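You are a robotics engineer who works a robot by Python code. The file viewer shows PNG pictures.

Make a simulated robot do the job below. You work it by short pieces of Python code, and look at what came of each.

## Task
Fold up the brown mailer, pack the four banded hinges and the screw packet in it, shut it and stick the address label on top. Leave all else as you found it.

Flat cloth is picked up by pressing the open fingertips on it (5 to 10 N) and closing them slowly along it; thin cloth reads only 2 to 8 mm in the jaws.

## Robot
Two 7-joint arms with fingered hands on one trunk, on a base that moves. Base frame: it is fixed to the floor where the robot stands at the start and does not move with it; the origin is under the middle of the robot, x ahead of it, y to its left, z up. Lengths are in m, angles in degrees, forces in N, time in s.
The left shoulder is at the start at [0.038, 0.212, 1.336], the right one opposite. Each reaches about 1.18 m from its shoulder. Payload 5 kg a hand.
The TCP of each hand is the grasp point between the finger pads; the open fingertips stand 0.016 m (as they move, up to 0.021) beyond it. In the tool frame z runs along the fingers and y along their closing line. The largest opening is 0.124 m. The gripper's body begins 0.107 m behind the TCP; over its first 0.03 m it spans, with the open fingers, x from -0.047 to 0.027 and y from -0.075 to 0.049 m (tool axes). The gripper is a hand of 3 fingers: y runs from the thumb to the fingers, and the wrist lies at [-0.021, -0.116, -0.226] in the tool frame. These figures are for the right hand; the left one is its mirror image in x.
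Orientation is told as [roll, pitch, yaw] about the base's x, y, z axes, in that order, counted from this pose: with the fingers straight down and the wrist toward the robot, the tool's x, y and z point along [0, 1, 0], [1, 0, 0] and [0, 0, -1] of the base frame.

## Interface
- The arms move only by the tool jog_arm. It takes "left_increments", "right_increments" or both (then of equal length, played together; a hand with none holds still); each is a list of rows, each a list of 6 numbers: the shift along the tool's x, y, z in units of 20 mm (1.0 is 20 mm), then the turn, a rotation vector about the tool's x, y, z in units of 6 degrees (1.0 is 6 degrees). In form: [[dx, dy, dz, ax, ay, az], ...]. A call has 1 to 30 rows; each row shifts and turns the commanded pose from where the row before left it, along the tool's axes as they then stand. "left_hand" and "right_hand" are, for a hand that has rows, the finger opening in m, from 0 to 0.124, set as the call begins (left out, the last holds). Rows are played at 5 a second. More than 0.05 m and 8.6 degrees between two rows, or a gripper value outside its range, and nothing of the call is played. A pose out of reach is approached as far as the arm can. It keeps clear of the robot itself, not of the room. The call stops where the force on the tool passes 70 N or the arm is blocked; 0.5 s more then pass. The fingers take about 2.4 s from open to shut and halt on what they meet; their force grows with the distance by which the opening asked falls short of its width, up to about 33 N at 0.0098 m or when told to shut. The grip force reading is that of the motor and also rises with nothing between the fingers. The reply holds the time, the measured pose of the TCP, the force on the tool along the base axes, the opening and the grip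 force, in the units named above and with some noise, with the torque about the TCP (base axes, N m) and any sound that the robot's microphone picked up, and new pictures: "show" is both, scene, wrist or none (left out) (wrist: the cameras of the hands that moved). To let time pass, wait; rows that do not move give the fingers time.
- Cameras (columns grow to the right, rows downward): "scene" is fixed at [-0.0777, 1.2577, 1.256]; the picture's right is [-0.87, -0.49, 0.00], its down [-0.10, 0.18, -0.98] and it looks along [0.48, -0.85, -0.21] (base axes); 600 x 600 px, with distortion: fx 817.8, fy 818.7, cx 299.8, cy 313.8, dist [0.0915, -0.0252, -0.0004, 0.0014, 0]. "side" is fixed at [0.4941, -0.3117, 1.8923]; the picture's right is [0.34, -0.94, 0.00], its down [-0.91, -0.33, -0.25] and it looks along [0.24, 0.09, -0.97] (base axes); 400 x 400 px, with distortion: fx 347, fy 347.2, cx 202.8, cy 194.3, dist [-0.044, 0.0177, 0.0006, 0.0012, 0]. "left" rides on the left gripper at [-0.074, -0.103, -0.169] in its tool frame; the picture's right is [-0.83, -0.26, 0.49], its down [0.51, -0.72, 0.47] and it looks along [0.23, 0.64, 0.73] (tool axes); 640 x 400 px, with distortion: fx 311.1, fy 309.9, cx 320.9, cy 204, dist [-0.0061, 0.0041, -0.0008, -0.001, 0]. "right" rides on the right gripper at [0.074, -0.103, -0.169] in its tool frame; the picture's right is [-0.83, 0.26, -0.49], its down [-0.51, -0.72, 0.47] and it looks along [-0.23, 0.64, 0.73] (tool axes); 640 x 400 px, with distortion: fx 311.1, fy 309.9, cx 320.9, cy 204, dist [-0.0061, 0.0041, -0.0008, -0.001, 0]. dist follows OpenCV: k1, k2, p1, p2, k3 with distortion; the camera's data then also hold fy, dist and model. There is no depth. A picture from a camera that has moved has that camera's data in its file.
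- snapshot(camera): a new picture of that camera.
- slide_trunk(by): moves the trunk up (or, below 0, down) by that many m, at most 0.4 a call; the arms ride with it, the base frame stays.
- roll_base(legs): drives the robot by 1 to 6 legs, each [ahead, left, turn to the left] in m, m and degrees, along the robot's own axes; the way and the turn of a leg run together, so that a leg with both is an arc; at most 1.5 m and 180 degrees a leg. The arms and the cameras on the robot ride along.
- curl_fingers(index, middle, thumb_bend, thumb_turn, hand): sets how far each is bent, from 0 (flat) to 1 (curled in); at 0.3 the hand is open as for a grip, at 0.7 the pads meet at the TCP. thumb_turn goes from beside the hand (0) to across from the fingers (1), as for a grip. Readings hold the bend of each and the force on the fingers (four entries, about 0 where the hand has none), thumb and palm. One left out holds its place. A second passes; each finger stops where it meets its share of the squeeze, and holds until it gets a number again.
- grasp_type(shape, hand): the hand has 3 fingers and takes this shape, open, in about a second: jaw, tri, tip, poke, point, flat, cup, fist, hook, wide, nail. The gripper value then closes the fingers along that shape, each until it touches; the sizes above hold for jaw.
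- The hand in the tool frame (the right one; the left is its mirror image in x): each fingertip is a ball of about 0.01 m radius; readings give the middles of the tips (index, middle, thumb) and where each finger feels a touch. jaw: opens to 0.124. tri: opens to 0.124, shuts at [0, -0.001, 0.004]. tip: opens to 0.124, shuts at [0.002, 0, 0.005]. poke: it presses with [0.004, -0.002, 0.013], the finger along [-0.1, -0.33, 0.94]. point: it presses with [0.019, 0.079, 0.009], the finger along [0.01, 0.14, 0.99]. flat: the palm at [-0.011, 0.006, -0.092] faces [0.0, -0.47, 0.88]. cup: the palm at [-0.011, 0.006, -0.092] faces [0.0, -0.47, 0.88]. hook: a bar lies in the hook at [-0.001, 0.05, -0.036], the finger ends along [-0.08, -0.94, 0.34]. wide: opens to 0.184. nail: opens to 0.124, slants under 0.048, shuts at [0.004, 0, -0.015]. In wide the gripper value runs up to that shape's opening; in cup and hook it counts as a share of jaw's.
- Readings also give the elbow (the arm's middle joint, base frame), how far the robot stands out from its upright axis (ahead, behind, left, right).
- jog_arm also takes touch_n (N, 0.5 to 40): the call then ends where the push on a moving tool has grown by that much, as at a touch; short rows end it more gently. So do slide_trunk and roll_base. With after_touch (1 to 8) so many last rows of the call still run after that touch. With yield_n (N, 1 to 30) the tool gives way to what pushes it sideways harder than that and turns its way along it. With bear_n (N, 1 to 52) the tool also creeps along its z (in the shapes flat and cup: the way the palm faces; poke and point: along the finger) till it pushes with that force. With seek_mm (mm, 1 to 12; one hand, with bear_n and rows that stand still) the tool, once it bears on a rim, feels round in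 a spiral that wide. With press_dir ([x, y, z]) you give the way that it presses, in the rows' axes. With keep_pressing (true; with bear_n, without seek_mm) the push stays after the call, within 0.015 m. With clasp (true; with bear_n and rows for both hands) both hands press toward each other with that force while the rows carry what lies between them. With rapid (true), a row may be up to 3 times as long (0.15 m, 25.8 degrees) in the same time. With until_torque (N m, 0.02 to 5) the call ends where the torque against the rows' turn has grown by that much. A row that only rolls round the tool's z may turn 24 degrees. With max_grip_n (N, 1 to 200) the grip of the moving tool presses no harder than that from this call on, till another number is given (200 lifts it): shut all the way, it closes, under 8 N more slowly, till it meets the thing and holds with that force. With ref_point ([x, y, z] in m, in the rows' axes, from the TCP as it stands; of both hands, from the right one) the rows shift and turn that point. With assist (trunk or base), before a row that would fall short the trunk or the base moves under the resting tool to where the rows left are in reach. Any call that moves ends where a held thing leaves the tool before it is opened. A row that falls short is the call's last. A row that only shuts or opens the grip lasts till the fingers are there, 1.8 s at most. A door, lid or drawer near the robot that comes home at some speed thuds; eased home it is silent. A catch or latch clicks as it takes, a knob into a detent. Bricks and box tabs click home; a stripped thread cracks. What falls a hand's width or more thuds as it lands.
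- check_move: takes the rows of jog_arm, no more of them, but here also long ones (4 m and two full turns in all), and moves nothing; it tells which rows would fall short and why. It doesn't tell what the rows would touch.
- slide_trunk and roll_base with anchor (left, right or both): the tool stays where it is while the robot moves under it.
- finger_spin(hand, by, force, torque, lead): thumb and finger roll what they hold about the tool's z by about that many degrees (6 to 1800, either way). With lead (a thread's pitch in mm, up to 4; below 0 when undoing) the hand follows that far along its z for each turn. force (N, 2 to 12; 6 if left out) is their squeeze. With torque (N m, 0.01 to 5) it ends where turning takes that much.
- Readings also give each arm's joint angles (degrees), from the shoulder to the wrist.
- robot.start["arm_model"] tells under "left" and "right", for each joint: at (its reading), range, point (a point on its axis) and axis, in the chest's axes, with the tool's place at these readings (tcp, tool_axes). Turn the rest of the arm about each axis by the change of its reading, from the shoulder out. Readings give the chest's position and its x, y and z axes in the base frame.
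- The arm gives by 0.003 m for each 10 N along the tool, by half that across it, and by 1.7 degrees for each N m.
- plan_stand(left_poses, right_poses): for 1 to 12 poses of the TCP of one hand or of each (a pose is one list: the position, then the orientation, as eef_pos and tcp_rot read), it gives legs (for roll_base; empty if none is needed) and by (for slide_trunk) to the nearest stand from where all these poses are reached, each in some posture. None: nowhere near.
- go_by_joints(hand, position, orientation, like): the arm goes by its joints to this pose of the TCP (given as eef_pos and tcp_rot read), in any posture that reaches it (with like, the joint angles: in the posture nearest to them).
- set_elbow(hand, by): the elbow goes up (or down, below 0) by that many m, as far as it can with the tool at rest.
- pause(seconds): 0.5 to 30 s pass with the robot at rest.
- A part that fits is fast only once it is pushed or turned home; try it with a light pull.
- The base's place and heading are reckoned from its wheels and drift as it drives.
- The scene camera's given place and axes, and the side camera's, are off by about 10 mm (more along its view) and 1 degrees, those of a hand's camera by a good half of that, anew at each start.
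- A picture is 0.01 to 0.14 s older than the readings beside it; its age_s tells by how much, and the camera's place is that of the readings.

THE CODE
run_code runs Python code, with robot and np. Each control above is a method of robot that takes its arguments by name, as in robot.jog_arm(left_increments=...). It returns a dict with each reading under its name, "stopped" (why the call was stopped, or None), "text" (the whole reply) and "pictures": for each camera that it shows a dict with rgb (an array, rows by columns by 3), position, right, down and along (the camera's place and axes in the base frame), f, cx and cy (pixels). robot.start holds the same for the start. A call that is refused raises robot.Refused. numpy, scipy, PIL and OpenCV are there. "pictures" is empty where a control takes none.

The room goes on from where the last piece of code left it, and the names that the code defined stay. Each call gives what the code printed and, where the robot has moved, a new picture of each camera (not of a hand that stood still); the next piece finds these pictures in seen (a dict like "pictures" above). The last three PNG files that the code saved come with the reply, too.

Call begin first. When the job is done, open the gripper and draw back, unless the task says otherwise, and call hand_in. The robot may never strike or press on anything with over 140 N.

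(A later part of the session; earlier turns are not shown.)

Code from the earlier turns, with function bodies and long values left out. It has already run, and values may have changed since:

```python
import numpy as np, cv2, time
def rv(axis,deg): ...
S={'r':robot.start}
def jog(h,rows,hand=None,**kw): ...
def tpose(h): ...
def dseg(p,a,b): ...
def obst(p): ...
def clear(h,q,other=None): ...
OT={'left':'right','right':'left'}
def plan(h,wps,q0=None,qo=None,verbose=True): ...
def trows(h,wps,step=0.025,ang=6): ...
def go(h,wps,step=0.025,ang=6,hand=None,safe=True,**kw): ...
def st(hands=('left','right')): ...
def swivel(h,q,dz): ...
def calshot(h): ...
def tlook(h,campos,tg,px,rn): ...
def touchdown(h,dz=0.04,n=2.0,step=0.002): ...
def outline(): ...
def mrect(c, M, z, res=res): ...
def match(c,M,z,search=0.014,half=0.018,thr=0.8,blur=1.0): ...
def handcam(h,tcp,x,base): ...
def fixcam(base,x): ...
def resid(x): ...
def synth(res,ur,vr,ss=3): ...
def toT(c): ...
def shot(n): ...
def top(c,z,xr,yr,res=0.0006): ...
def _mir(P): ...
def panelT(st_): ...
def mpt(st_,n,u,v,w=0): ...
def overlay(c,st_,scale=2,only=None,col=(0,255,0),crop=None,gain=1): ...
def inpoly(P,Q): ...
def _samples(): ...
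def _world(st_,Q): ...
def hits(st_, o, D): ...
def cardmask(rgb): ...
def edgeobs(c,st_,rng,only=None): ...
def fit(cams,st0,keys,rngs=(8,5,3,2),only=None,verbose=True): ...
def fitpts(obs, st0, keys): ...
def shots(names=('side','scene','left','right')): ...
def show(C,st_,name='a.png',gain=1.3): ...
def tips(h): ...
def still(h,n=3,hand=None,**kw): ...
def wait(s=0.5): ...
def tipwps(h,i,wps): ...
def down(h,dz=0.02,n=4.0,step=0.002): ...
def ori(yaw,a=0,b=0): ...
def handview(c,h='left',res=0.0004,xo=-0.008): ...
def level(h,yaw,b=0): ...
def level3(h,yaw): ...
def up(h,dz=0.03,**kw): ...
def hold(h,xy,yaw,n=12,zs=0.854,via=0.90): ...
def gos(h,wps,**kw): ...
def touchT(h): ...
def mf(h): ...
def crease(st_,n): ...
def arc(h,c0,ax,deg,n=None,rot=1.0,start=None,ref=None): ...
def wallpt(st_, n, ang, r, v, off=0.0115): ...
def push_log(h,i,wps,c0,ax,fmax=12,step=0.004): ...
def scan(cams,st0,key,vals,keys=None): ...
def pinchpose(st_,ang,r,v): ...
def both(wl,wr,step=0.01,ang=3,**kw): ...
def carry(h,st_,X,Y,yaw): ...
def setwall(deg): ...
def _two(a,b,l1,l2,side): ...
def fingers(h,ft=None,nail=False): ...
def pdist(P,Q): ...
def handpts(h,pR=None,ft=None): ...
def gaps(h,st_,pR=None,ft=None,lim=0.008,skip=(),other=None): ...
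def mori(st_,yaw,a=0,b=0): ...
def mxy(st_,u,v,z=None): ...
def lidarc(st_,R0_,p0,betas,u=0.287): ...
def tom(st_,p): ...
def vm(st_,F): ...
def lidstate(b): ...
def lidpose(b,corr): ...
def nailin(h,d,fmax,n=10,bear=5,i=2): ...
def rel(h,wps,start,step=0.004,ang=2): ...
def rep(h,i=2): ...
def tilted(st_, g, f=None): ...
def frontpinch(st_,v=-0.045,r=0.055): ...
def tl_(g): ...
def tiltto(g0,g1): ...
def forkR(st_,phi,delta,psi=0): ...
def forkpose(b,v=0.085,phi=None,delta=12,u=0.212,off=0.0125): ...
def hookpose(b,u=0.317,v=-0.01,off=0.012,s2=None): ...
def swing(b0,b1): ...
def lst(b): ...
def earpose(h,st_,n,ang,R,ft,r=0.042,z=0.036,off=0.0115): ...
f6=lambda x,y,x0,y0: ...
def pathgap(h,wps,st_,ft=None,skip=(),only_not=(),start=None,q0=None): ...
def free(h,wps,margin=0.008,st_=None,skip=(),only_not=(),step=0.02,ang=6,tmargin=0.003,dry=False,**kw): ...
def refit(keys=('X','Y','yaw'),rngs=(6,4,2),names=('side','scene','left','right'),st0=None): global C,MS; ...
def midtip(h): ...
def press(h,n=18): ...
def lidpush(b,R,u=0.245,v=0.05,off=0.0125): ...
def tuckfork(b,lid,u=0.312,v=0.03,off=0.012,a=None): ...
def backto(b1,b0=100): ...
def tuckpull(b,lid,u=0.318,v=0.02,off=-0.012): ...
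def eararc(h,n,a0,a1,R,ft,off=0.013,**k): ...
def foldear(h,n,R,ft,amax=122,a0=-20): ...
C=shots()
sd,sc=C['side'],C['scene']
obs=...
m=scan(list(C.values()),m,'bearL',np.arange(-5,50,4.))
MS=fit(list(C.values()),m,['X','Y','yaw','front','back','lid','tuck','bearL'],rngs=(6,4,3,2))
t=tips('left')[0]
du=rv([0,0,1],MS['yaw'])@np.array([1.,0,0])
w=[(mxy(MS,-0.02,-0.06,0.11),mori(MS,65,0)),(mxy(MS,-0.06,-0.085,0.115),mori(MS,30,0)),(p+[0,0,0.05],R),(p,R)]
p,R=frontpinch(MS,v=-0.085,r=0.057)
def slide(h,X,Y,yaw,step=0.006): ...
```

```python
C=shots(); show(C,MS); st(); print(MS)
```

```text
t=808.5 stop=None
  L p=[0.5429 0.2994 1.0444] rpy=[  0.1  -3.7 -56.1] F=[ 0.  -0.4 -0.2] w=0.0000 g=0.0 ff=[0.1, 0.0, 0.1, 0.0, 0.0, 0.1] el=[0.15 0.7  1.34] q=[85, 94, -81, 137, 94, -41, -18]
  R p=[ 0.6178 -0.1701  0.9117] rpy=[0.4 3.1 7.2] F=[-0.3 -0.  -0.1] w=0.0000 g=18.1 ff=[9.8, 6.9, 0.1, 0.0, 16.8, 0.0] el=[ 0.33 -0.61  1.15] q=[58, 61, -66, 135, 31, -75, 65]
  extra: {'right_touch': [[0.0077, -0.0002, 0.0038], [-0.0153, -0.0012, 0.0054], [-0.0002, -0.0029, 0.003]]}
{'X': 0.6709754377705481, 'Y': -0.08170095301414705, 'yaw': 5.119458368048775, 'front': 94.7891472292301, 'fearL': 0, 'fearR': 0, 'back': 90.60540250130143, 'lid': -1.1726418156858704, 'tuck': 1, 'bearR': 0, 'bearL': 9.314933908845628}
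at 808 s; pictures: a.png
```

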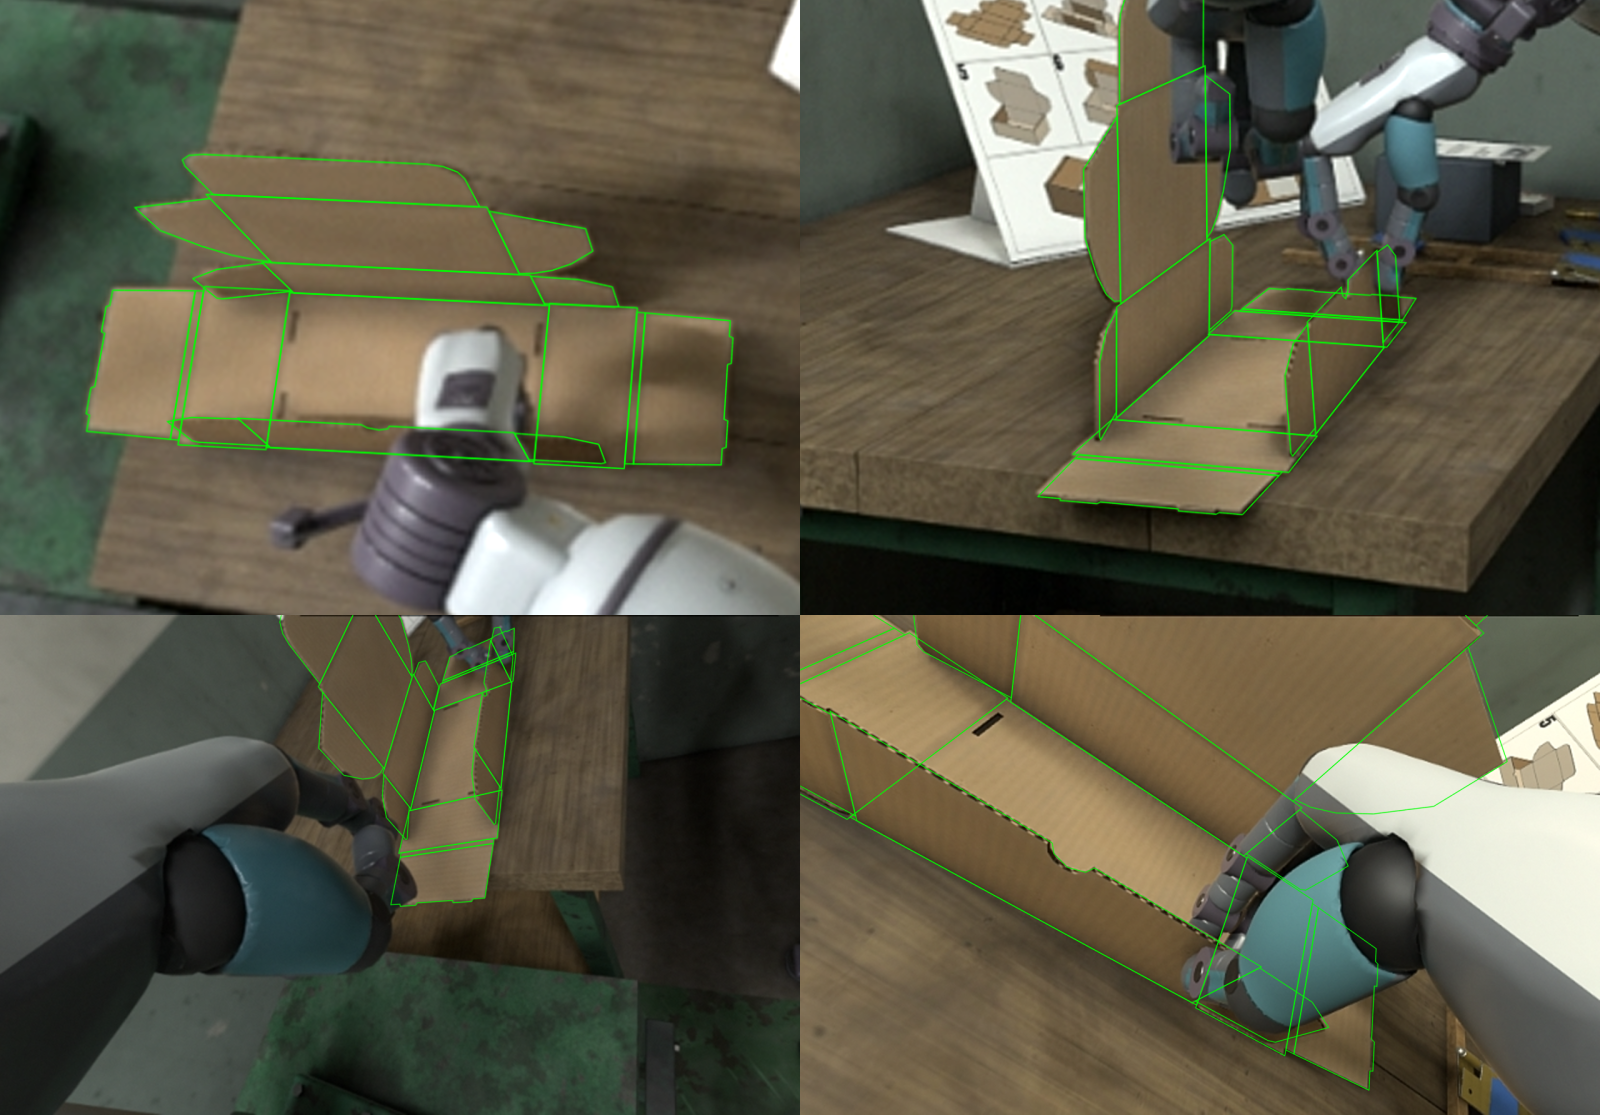

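```python
ftL=np.array(S['r']['left_fingertips']); ftR=np.array(S['r']['right_fingertips']); print(ftL,ftR)
M1={**MS,'front':88}
for v in (0.035,0.05):
    pR=frontpinch(M1,v,0.05); oth=handpts('right',pR,ftR)
    print('v',v,'R gaps',gaps('right',{**M1,'fearL':122},pR,ftR,lim=0.012))
    for yaw,a in [(-90,0),(-90,-15),(-70,-10),(-70,-25),(-55,-15),(-100,-15)]:
        R=mori(M1,yaw,a); print(' ',yaw,a)
        for ang in (0,45,90,122):
            pL=earpose('left',M1,'fearL',ang,R,ftL[0],r=0.05,z=0.022)
            print('    ',ang,gaps('left',{**M1,'fearL':ang},pL,ftL,lim=0.01,skip=('idxtip','idx2'),other=oth))
```

```text
[[-0.0183  0.0777 -0.0004]
 [ 0.0149 -0.0092 -0.0687]
 [-0.0227  0.0365 -0.033 ]] [[ 0.0081  0.0067  0.0044]
 [-0.0167  0.0072  0.0047]
 [-0.0005 -0.0105  0.0034]]
v 0.035 R gaps {'front': ('idxtip', -4)}
  -90 0
     0 {'fearL': ('idx1', -5)}
     45 {'fearL': ('idx1', -3)}
     90 {'fearL': ('idx1', -2)}
     122 {'fearL': ('idx1', -1)}
  -90 -15
     0 {'fearL': ('idx1', -4)}
     45 {'fearL': ('idx1', 2)}
     90 {'fearL': ('idx1', 5)}
     122 {'fearL': ('idx1', 5)}
  -70 -10
     0 {'fearL': ('idx1', -2)}
     45 {'fearL': ('idx1', 1)}
     90 {'fearL': ('idx1', 3)}
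     122 {'fearL': ('idx1', 2)}
  -70 -25
     0 {'fearL': ('idx1', 1)}
     45 {'fearL': ('idx1', 7)}
     90 {'fearL': ('idx1', 8)}
     122 {'fearL': ('idx1', 6)}
  -55 -15
     0 {'fearL': ('idx1', 1)}
     45 {'fearL': ('idx1', 4)}
     90 {'fearL': ('idx1', 4)}
     122 {'fearL': ('idx1', 2)}
  -100 -15
     0 {'fearL': ('idx1', -6)}
     45 {'fearL': ('idx1', 1)}
     90 {'fearL': ('idx1', 4)}
     122 {'fearL': ('idx1', 5)}
v 0.05 R gaps {'front': ('idxtip', -4)}
  -90 0
     0 {'fearL': ('idx1', -5)}
     45 {'fearL': ('idx1', -3)}
     90 {'fearL': ('idx1', -2)}
     122 {'fearL': ('idx1', -1)}
  -90 -15
     0 {'fearL': ('idx1', -4)}
     45 {'fearL': ('idx1', 2)}
     90 {'fearL': ('idx1', 5)}
     122 {'fearL': ('idx1', 5)}
  -70 -10
     0 {'fearL': ('idx1', -2)}
     45 {'fearL': ('idx1', 1)}
     90 {'fearL': ('idx1', 3)}
     122 {'fearL': ('idx1', 2)}
  -70 -25
     0 {'fearL': ('idx1', 1)}
     45 {'fearL': ('idx1', 7)}
     90 {'fearL': ('idx1', 8)}
     122 {'fearL': ('idx1', 6)}
  -55 -15
     0 {'fearL': ('idx1', 1)}
     45 {'fearL': ('idx1', 4)}
     90 {'fearL': ('idx1', 4)}
     122 {'fearL': ('idx1', 2)}
  -100 -15
     0 {'fearL': ('idx1', -6)}
     45 {'fearL': ('idx1', 1)}
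     90 {'fearL': ('idx1', 4)}
     122 {'fearL': ('idx1', 5)}
at 808 s; pictures: none, as the robot has not moved
```

```python
still('right',5,0.04,max_grip_n=200); st(('right',))
refit(('X','Y','yaw','front','back'),(4,3,2))
p,R=frontpinch(MS,0.05,0.05)
print(gaps('right',MS,lim=0.02))
free('right',[(p,R)],margin=0.004,dry=True)
free('right',[(p,R)],margin=0.004,step=0.015)
refit(('X','Y','yaw','front','back'),(4,3,2)); show(C,MS); st()
```

```text
t=810.8 stop=None
  R p=[ 0.6178 -0.1701  0.9117] rpy=[0.4 3.1 7.2] F=[-0.   0.1  0.1] w=0.0411 g=0.0 ff=[0.0, 0.0, 0.0, 0.0, 0.0, 0.0] el=[ 0.33 -0.61  1.15] q=[58, 61, -66, 135, 31, -75, 65]
fit {'X': 0.671, 'Y': -0.0816, 'yaw': 5.1, 'front': 94.2, 'back': 90.9} n [350, 457, 375, 165] med 0.43
{'front': ('thbtip', 18)}
gaps card (0.0182, 'thbtip', 'front', 0) hand (0.1746, 'cam', 'idx2', 0) room (0.0334, 'idxtip', 'table', 0)
plan right: err 0.0000 room 0.087 ('upper', 'rack') other 0.227 ('cam', 'palm') jmarg 9(j4) q=[60, 41, -71, 133, 24, -93, 73] elbow=[ 0.42 -0.5   1.07]
fit {'X': 0.6709, 'Y': -0.0819, 'yaw': 5.1, 'front': 94.7, 'back': 90.9} n [357, 379, 284, 173] med 0.45
t=813.2 stop=None
  L p=[0.543  0.2993 1.0445] rpy=[  0.1  -3.8 -56.2] F=[ 0.4 -0.1 -0.7] w=0.0000 g=0.1 ff=[0.0, 0.0, 0.1, 0.1, 0.1, 0.0] el=[0.15 0.7  1.34] q=[85, 94, -81, 137, 94, -41, -18]
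  R p=[ 0.6051 -0.0386  0.9036] rpy=[-0.2  4.   5.1] F=[-0.4 -0.2  1.3] w=0.0411 g=0.1 ff=[0.1, 0.0, 0.0, 0.0, 0.0, 0.0] el=[ 0.41 -0.5   1.07] q=[60, 42, -71, 133, 24, -93, 73]
at 813 s; pictures: scene, right, side, a.png
```

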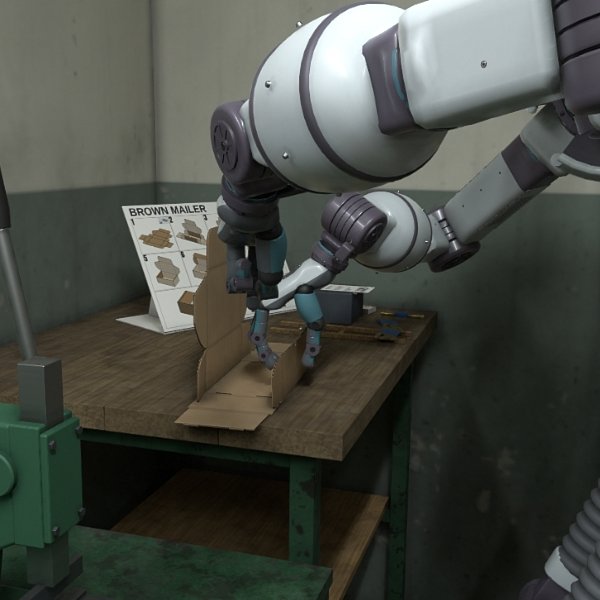

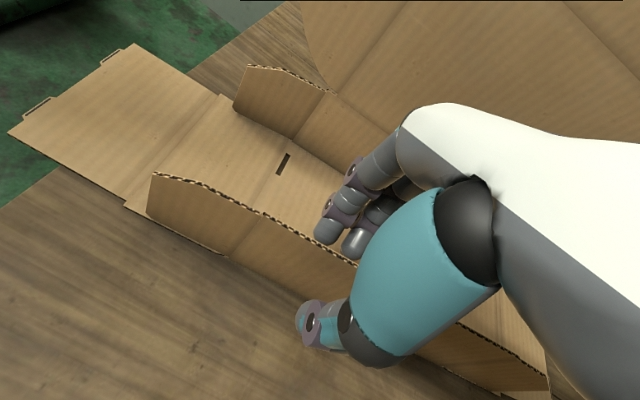

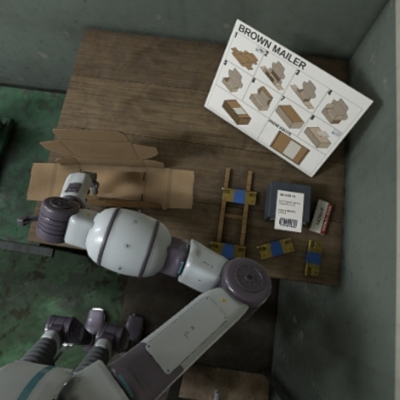

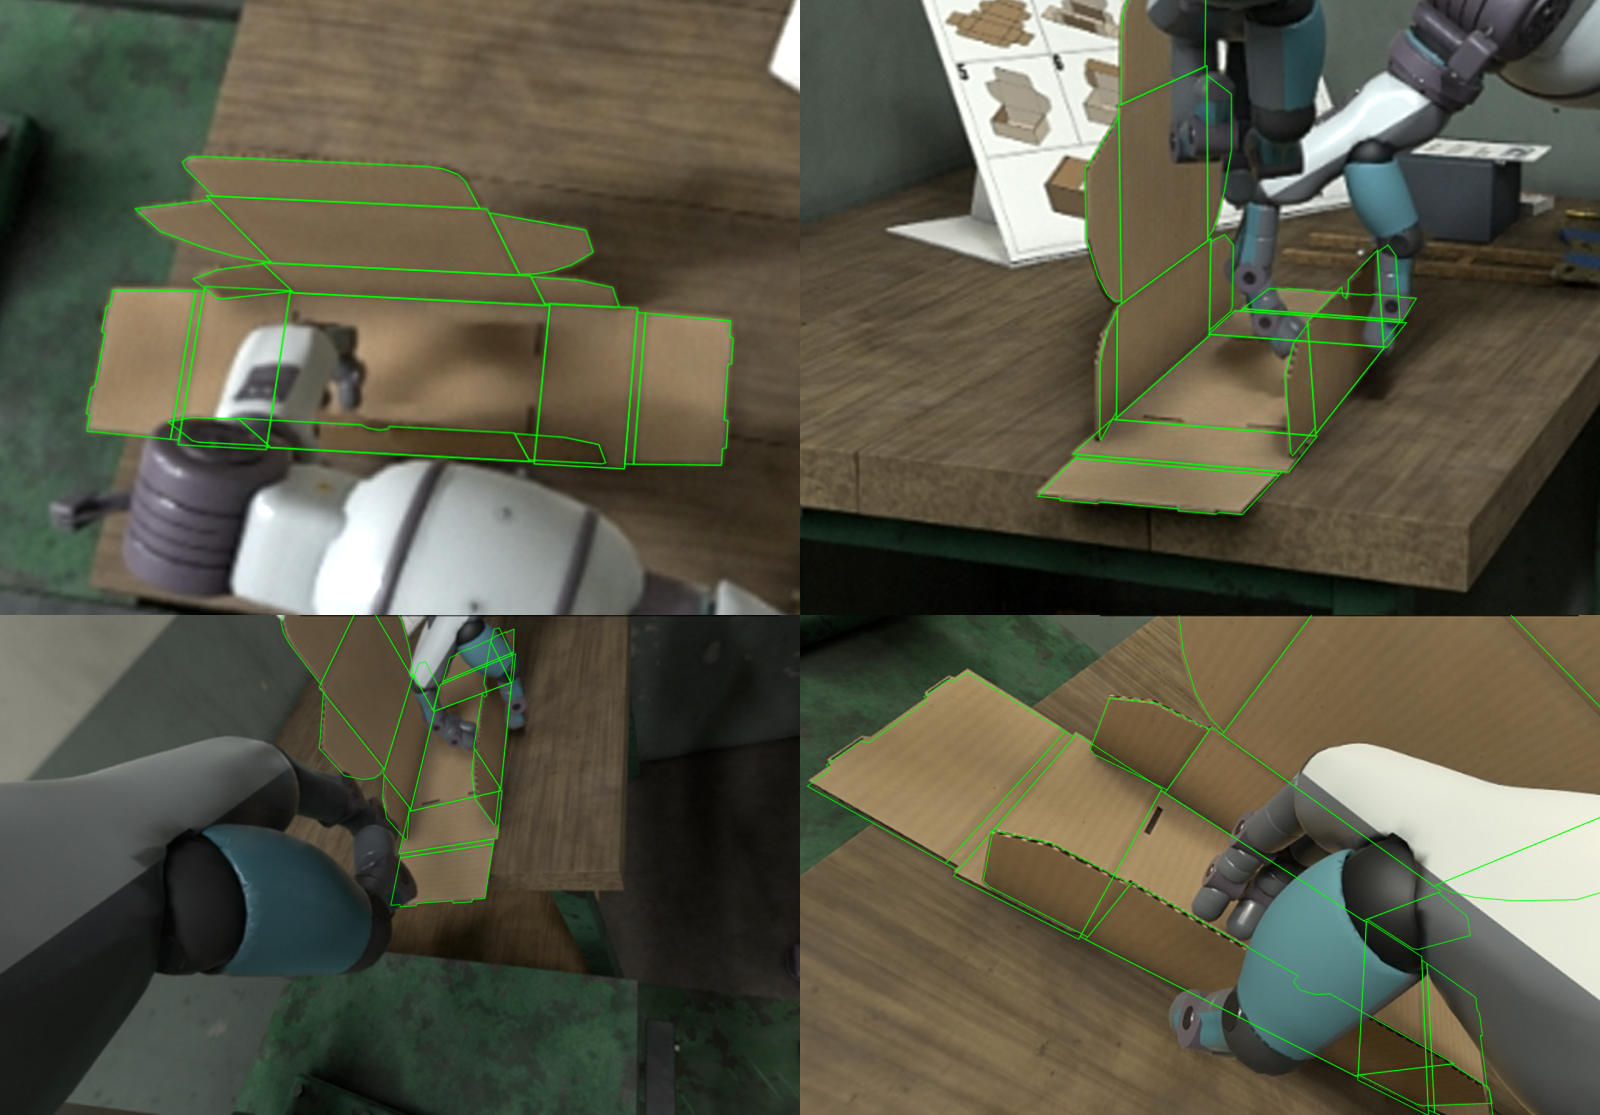

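```python
still('right',8,0.0,max_grip_n=30); st(('right',))
still('right',6,bear_n=10); st(('right',))
p,R=tpose('right'); um=rv([0,0,1],MS['yaw'])@[1,0,0]
c0,ax=crease(MS,'front')
r=jog('right',trows('right',arc('right',c0,ax,-7,n=4),0.002,2)+[[0]*6]*5,bear_n=10,keep_pressing=True); st(('right',))
refit(('X','Y','yaw','front','back'),(6,4,3,2)); show(C,MS)
```

```text
t=816.5 stop=None
  R p=[ 0.6052 -0.0388  0.9036] rpy=[-0.1  4.1  5. ] F=[-0.  -0.2  0.1] w=0.0000 g=30.2 ff=[18.5, 8.7, 0.0, 0.0, 27.2, 0.0] el=[ 0.41 -0.5   1.07] q=[60, 42, -71, 133, 24, -93, 73]
  extra: {'right_touch': [[0.0114, -0.0001, 0.0055], [-0.0149, 0.0001, 0.004], [0.0013, -0.0029, 0.0027]]}
t=818.0 stop=None
  R p=[ 0.605  -0.0378  0.9027] rpy=[-0.1  3.8  5.1] F=[ 1.  -0.   8.9] w=0.0002 g=30.0 ff=[19.6, 9.4, 0.0, 0.0, 28.7, 0.0] el=[ 0.41 -0.5   1.07] q=[60, 42, -71, 132, 23, -92, 72]
  extra: {'right_touch': [[0.0059, 0.0003, 0.0045], [-0.0146, 0.0012, 0.0036], [-0.0008, -0.0022, 0.0024]]}
t=820.1 stop=None
  R p=[ 0.5999 -0.0384  0.903 ] rpy=[-0.1 -3.   5.2] F=[ 0.5  1.8 10.3] w=0.0002 g=30.0 ff=[20.4, 9.9, 0.1, 0.0, 28.8, 0.1] el=[ 0.4  -0.5   1.06] q=[58, 43, -73, 136, 14, -91, 74]
  extra: {'right_still pressing with': 10, 'right_touch': [[0.0057, -0.0004, 0.0039], [-0.0152, 0.0011, 0.0037], [-0.0002, -0.0016, 0.0032]]}
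fit {'X': 0.6701, 'Y': -0.0801, 'yaw': 5.9, 'front': 89.2, 'back': 91.1} n [360, 412, 279, 195] med 0.44
at 820 s; pictures: scene, right, side, a.png
```

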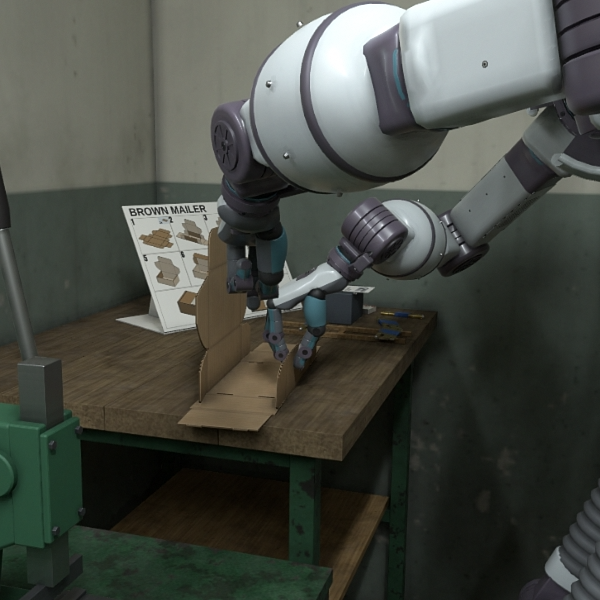

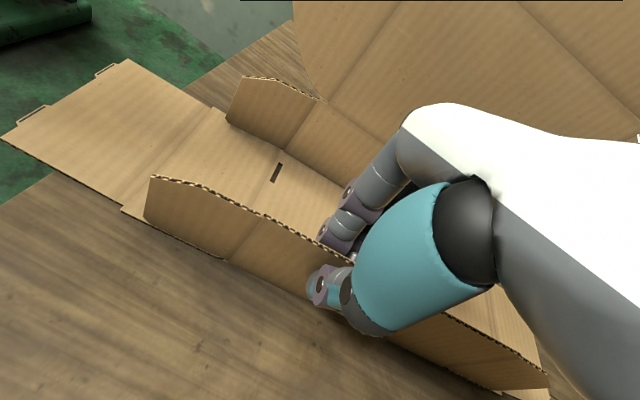

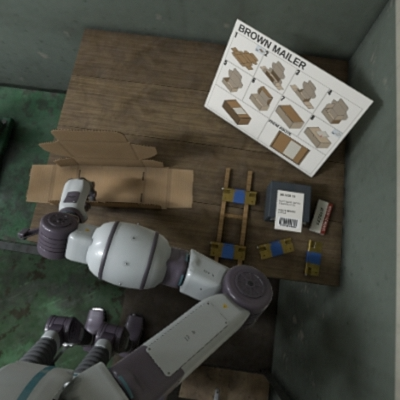

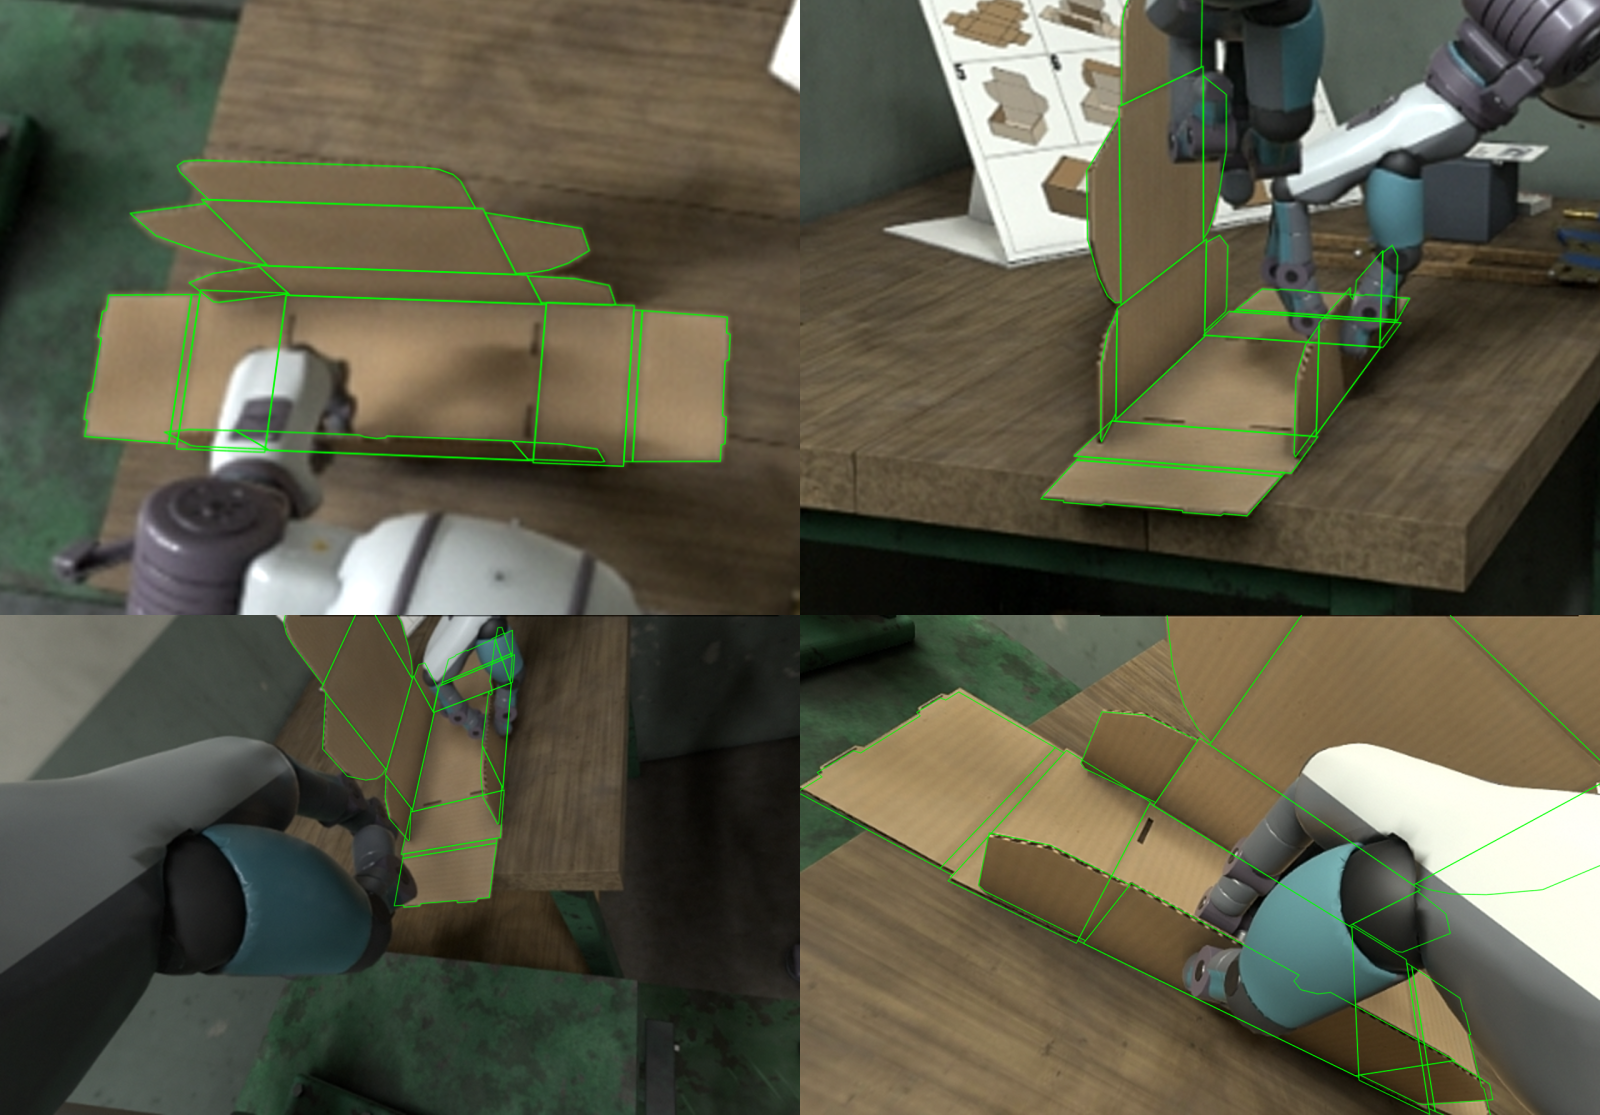

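```python
ftL=np.array(S['r']['left_fingertips']); R=mori(MS,-70,-25)
p0,_=earpose('left',MS,'fearL',-25,R,ftL[0],r=0.05,z=0.022,off=0.014)
wps=[(p0+[-0.01,0.04,0.09],R),(p0,R)]
free('left',wps,dry=True)
plan('left',wps+[earpose('left',MS,'fearL',a,R,ftL[0],r=0.05,z=0.022) for a in (0,40,80,122)])
free('left',wps)
def earlog(h,n,angs,R,ft,i=0,fmax=5.5,**k):
    for a in angs:
        r=jog(h,trows(h,[earpose(h,MS,n,a,R,ft,**k)],0.004,3)+[[0]*6]*3); F=mf(h); tc=touchT(h)[i]
        c0,ax=crease(MS,n)
        print(a,np.round(tom(MS,tips(h)[i]),4),'F',vm(MS,F),r[h+'_finger forces'],'tq %.3f'%(np.cross(np.array(tc)-c0,-F)@ax) if tc else None,np.round(tom(MS,tc),3) if tc else '','oF',vm(MS,mf(OT[h])),r['stopped'] or '')
        if np.linalg.norm(F)>fmax or r['stopped']: print('halt'); return False
    return True
earlog('left','fearL',[-10,0,8,16,24,32,40,50],R,ftL[0],r=0.05,z=0.022)
C=shots(); m=scan(list(C.values()),MS,'fearL',np.arange(0,60,4.)); MS=fit(list(C.values()),m,['X','Y','yaw','front','fearL'],rngs=(5,3,2)); show(C,MS)
```

```text
gaps card (0.0218, 'idxtip', 'fearL', 1) hand (0.0808, 'idx2', 'thb2', 1) room (0.0122, 'thb2', 'table', 1)
plan left: err 0.0001 room 0.061 ('palm', 'table') other 0.121 ('palm', 'cam') jmarg 7(j4) q=[55, 70, -84, 126, 59, -6, -10] elbow=[0.27 0.66 1.19]
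plan left: err 0.0001 room 0.061 ('palm', 'table') other 0.099 ('palm', 'palm') jmarg 7(j4) q=[65, 61, -87, 118, 65, -9, -11] elbow=[0.34 0.62 1.16]
-10 [-0.0876  0.1537  0.0242] F [-0.2  0.1  0.1] [0.0, 0.0, 0.0, 0.1, 0.0, 0.1] None  oF [ 0.7  1.2 10.6] 
0 [-0.0786  0.1554  0.0237] F [0.2 0.2 0. ] [0.0, 0.1, 0.0, 0.1, 0.0, 0.0] None  oF [ 0.7  1.1 10.5] 
8 [-0.0689  0.1558  0.0253] F [-0.9 -0.1 -0.3] [0.9, 0.1, 0.0, 0.0, 0.1, 0.1] tq 0.039 [-0.061  0.148  0.023] oF [ 1.1  1.4 10.4] 
16 [-0.0647  0.1575  0.0228] F [-1.2  0.4 -0.2] [0.9, 0.1, 0.0, 0.0, 0.0, 0.1] tq 0.055 [-0.057  0.148  0.02 ] oF [ 0.9  1.  10.3] 
24 [-0.0554  0.1537  0.0217] F [-1.3  0.2 -0.8] [1.4, 0.0, 0.0, 0.0, 0.0, 0.0] tq 0.055 [-0.048  0.144  0.02 ] oF [ 1.   1.2 10. ] 
32 [-0.0515  0.1539  0.0245] F [-1.   0.7  0. ] [1.0, 0.0, 0.0, 0.0, 0.1, 0.0] tq 0.058 [-0.043  0.144  0.022] oF [ 1.4  0.8 10.4] 
40 [-0.0426  0.1504  0.0232] F [-0.6  0.4 -0.1] [1.1, 0.0, 0.1, 0.0, 0.1, 0.0] tq 0.033 [-0.034  0.141  0.019] oF [ 1.   1.1 10.5] 
50 [-0.0357  0.1458  0.0232] F [-0.7  0.9  0.1] [1.1, 0.0, 0.0, 0.0, 0.1, 0.0] tq 0.056 [-0.028  0.137  0.021] oF [ 1.1  1.4 10.2] 
scan fearL best 0.0 [29, 20, 16, 12, 7, 6, 0, 14, 13, 12, 10, 11, 12, 22, 17]
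fit {'X': 0.6702, 'Y': -0.0795, 'yaw': 5.8, 'front': 89.1, 'fearL': -2.5} n [354, 174, 164, 177] med 0.48
at 836 s; pictures: scene, left, side, a.png
```

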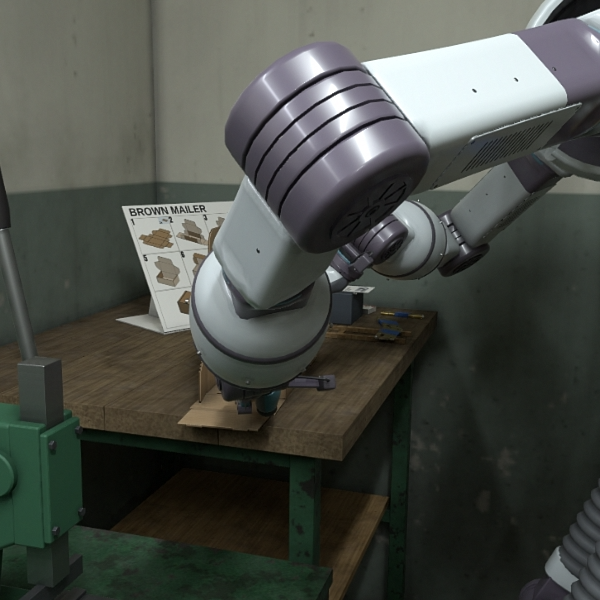

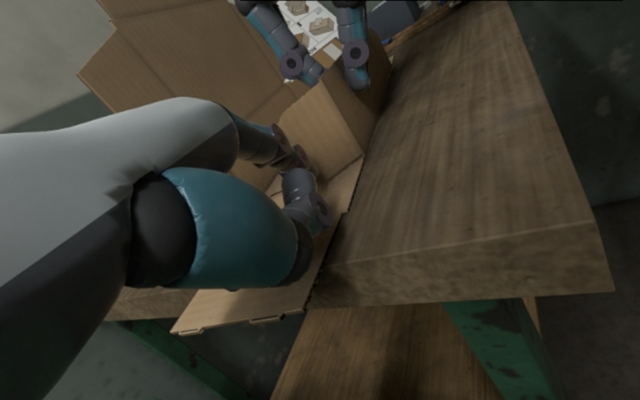

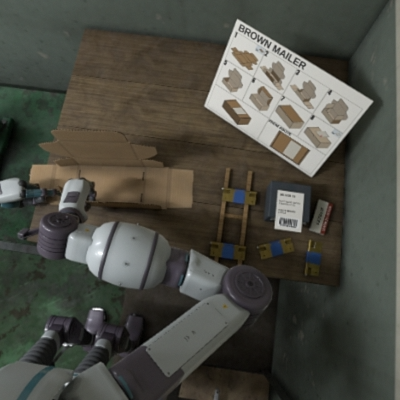

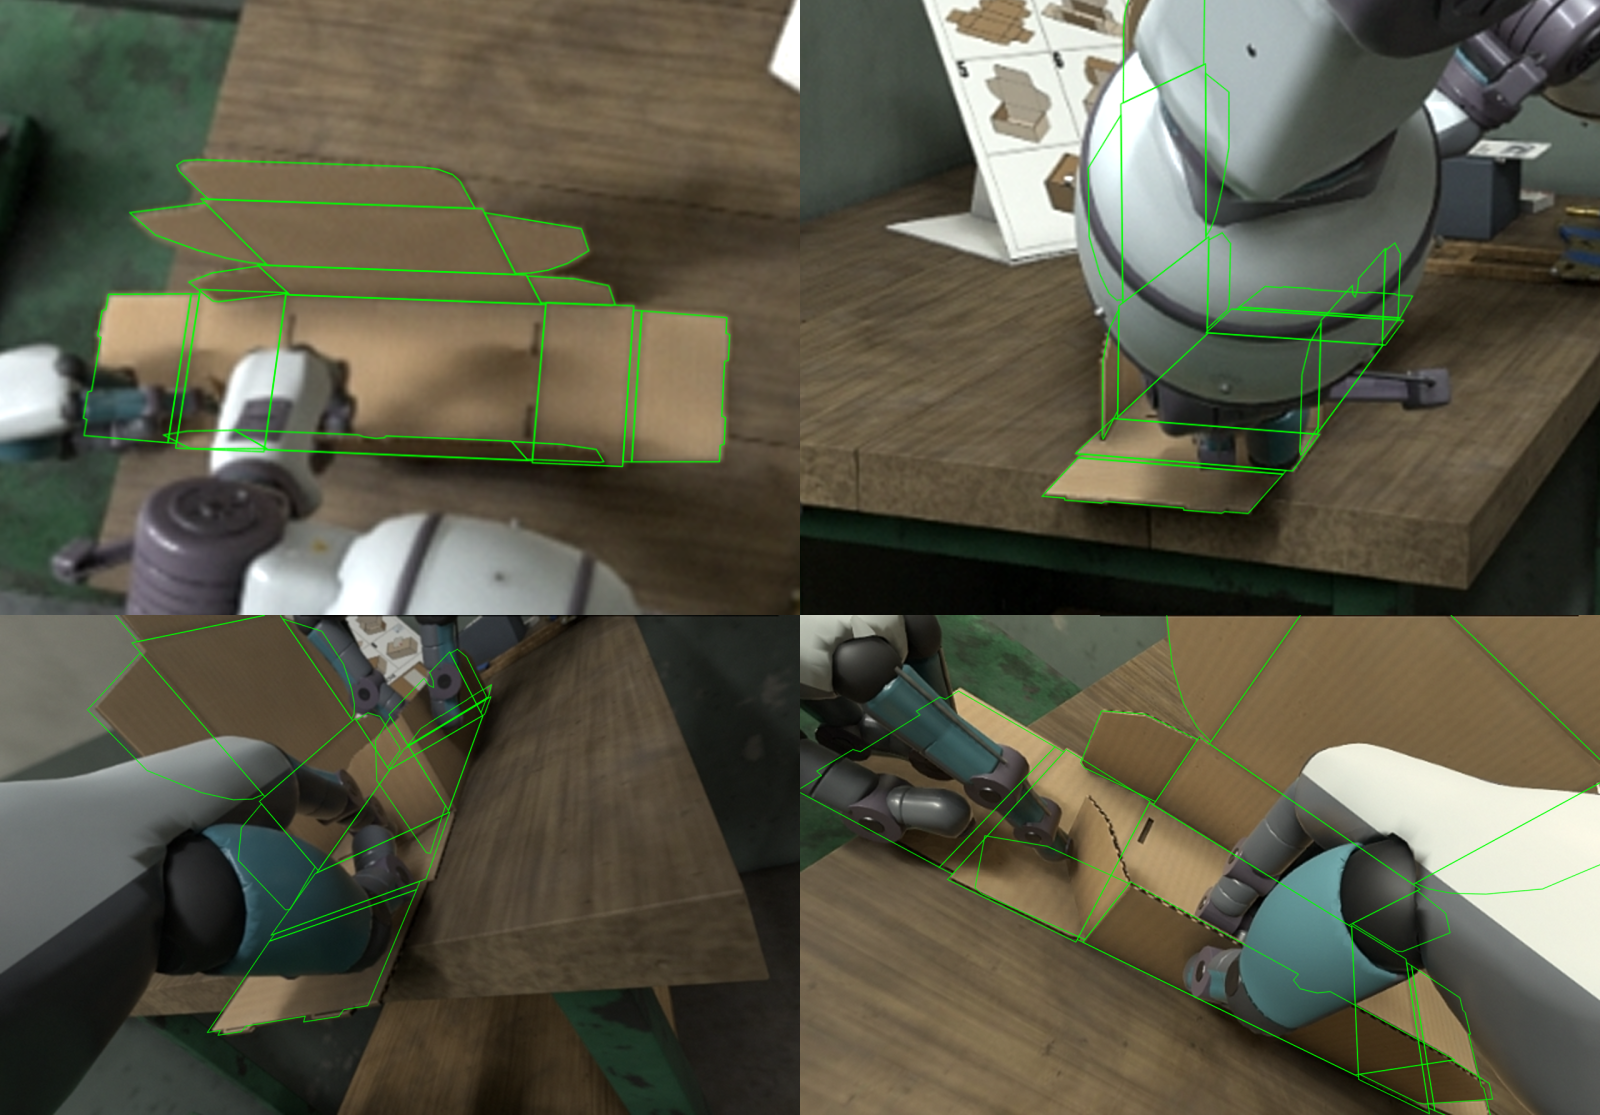

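```python
MS['fearL']=50
ok=earlog('left','fearL',[65,80,92,102,112,120],R,ftL[0],r=0.05,z=0.022)
C1=shots(); MS=fit(list(C1.values()),{**MS,'fearL':120},['front','fearL'],rngs=(5,3,2))
earlog('left','fearL',[110,100,92,84,70],R,ftL[0],r=0.05,z=0.022)
C=shots(); MS=fit(list(C.values()),{**MS,'fearL':92},['X','Y','yaw','front','fearL'],rngs=(8,5,3,2)); show(C,MS)
```

```text
65 [-0.0259  0.139   0.0237] F [-0.7  0.7 -0.2] [0.9, 0.0, 0.0, 0.0, 0.0, 0.1] tq 0.052 [-0.017  0.13   0.02 ] oF [ 1.2  1.4 10.4] 
80 [-0.0174  0.1247  0.0252] F [-0.3  1.1 -0.5] [0.9, 0.0, 0.0, 0.0, 0.1, 0.0] tq 0.055 [-0.021  0.113  0.022] oF [0.6 1.2 9.8] 
92 [-0.0162  0.1167  0.0238] F [-0.2  0.8  0.3] [0.7, 0.0, 0.1, 0.0, 0.1, 0.1] tq 0.041 [-0.018  0.106  0.02 ] oF [ 1.   0.8 10.2] 
102 [-0.0158  0.1042  0.0258] F [ 0.3  0.9 -0.4] [0.6, 0.0, 0.0, 0.1, 0.1, 0.0] tq 0.047 [-0.018  0.092  0.022] oF [ 0.3  1.1 10. ] 
112 [-0.0154  0.0954  0.0253] F [-0.   0.7 -0.1] [0.6, 0.0, 0.0, 0.0, 0.0, 0.0] tq 0.035 [-0.017  0.083  0.022] oF [ 0.5  1.4 10. ] 
120 [-0.018   0.09    0.0233] F [0.  1.  0.4] [0.8, 0.0, 0.0, 0.0, 0.0, 0.1] tq 0.046 [-0.021  0.077  0.02 ] oF [ 0.5  1.2 10.2] 
fit {'front': 89.2, 'fearL': 122.5} n [326, 214, 150, 188] med 0.44
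110 [-0.0155  0.0995  0.0231] F [0.1 0.4 0.2] [0.4, 0.1, 0.0, 0.0, 0.0, 0.1] tq 0.021 [-0.019  0.088  0.019] oF [ 0.7  1.6 10.4] 
100 [-0.0171  0.1085  0.0245] F [0.  0.3 0.4] [0.3, 0.1, 0.0, 0.0, 0.0, 0.1] None  oF [ 0.5  1.4 10.1] 
92 [-0.0151  0.1164  0.0236] F [ 0.1  0.4 -0.4] [0.0, 0.1, 0.0, 0.0, 0.0, 0.0] None  oF [ 1.   1.1 10. ] 
84 [-0.0169  0.1198  0.0252] F [ 0.3 -0.1 -0.1] [0.1, 0.0, 0.0, 0.1, 0.1, 0.0] None  oF [ 0.9  1.1 10. ] 
70 [-0.0239  0.1332  0.0238] F [-0.1 -0.1  0.2] [0.0, 0.0, 0.1, 0.0, 0.0, 0.1] None  oF [0.8 1.1 9.8] 
fit {'X': 0.6701, 'Y': -0.0808, 'yaw': 5.8, 'front': 89.2, 'fearL': 86.3} n [337, 216, 177, 208] med 0.45
at 851 s; pictures: scene, left, side, a.png
```

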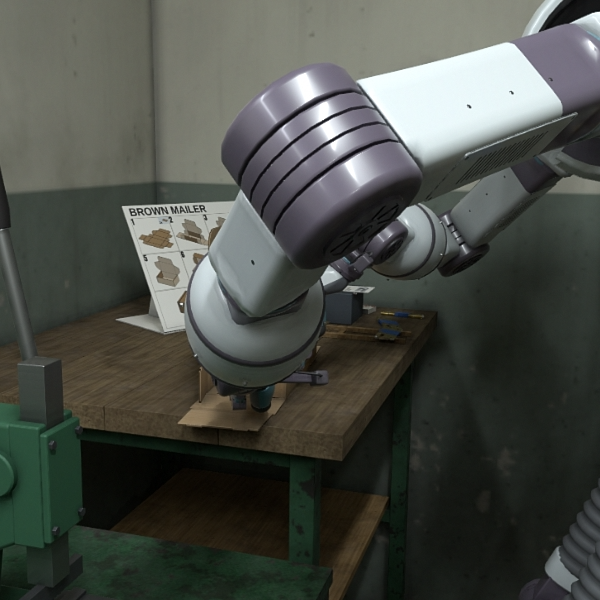

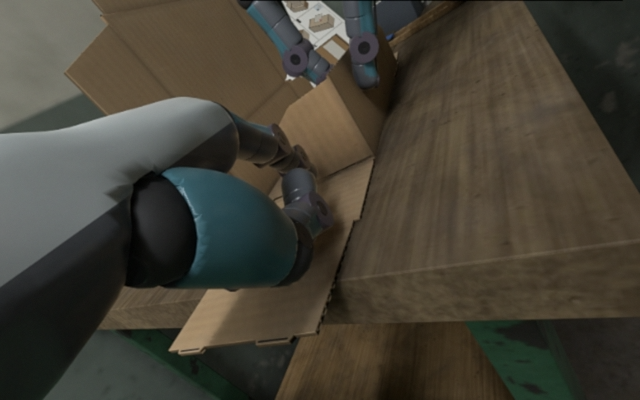

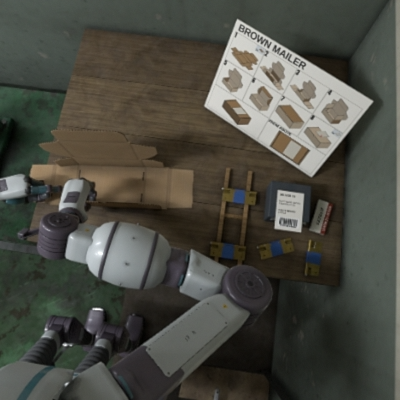

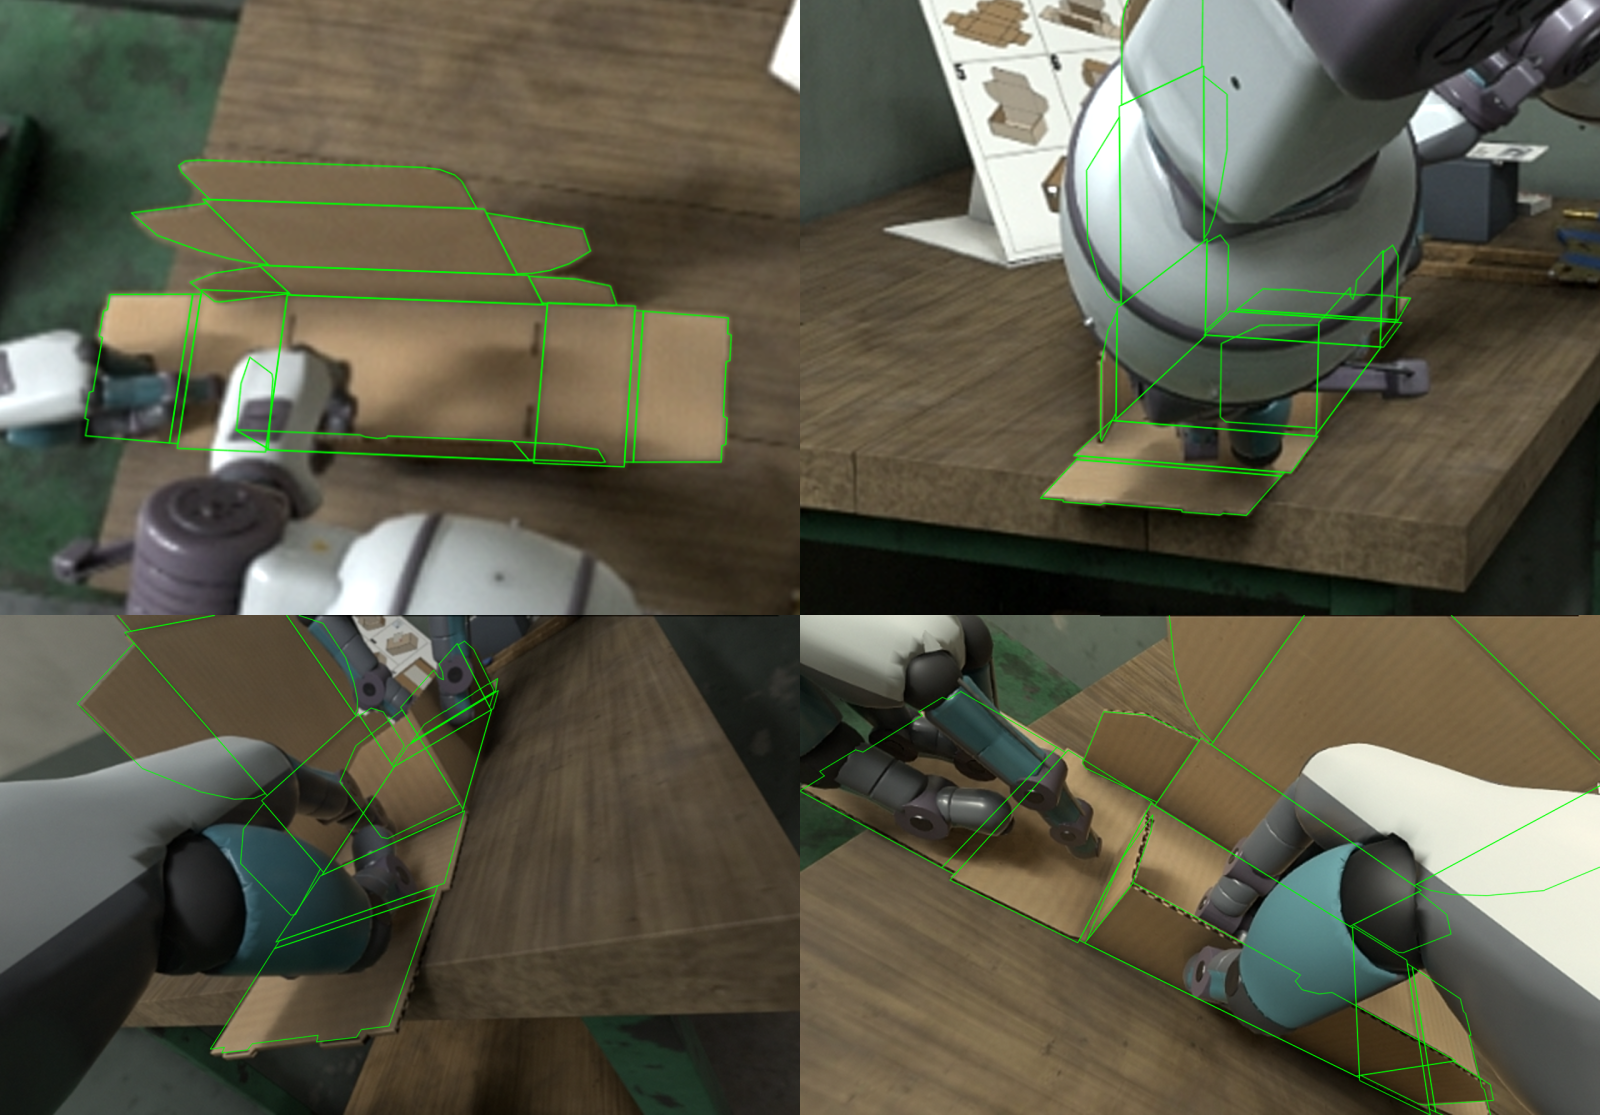

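```python
oth=handpts('right')
for yaw,a in [(-70,-25),(-60,-25),(-80,-25),(-70,-15)]:
    R=mori(MS,yaw,a); print(' ',yaw,a)
    for ang in (-15,10,45,70,90,122):
        pL=earpose('left',MS,'bearL',ang,R,ftL[0],r=0.05,z=0.017)
        print('    ',ang,gaps('left',{**MS,'bearL':max(ang,9)},pL,ftL,lim=0.012,skip=('idxtip','idx2'),other=oth))
```

```text
-70 -25
     -15 {'innerL': ('thb2', 7)}
     10 {'bearL': ('idx1', -2), 'innerL': ('thb2', 7)}
     45 {'bearL': ('idx1', 4), 'innerL': ('thb2', 6)}
     70 {'bearL': ('idx1', 7), 'stripL': ('thb2', 10), 'innerL': ('thb2', 6)}
     90 {'bearL': ('idx1', 8), 'sideL': ('thb2', 6), 'stripL': ('thb2', 6), 'innerL': ('thb2', 6)}
     122 {'fearL': ('idx1', 4), 'bearL': ('idx1', 8), 'sideL': ('thb2', 6)}
  -60 -25
     -15 {'innerL': ('thb2', 7)}
     10 {'bearL': ('idx1', -4), 'innerL': ('thb2', 7)}
     45 {'bearL': ('idx1', 3), 'innerL': ('thb2', 6)}
     70 {'bearL': ('idx1', 6), 'sideL': ('thb2', 11), 'stripL': ('thb2', 7), 'innerL': ('thb2', 6)}
     90 {'fearL': ('idx1', 11), 'bearL': ('idx1', 8), 'sideL': ('thb2', 6), 'stripL': ('thb2', 6), 'innerL': ('thb2', 8)}
     122 {'fearL': ('idx1', -1), 'bearL': ('idx1', 8), 'sideL': ('thb2', 6)}
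  -80 -25
     -15 {'innerL': ('thb2', 10)}
     10 {'bearL': ('idx1', 0), 'innerL': ('thb2', 7)}
     45 {'bearL': ('idx1', 6), 'innerL': ('thb2', 6)}
     70 {'bearL': ('idx1', 8), 'innerL': ('thb2', 6)}
     90 {'bearL': ('idx1', 9), 'sideL': ('thb2', 7), 'stripL': ('thb2', 6), 'innerL': ('thb2', 6)}
     122 {'fearL': ('idx1', 9), 'bearL': ('idx1', 7), 'sideL': ('thb2', 6)}
  -70 -15
     -15 {}
     10 {'bearL': ('idx1', -1)}
     45 {'bearL': ('idx1', 2)}
     70 {'bearL': ('idx1', 4)}
     90 {'fearL': ('idx1', 11), 'bearL': ('idx1', 5)}
     122 {'fearL': ('idx1', 5), 'bearL': ('idx1', 4)}
at 851 s; pictures: none, as the robot has not moved
```

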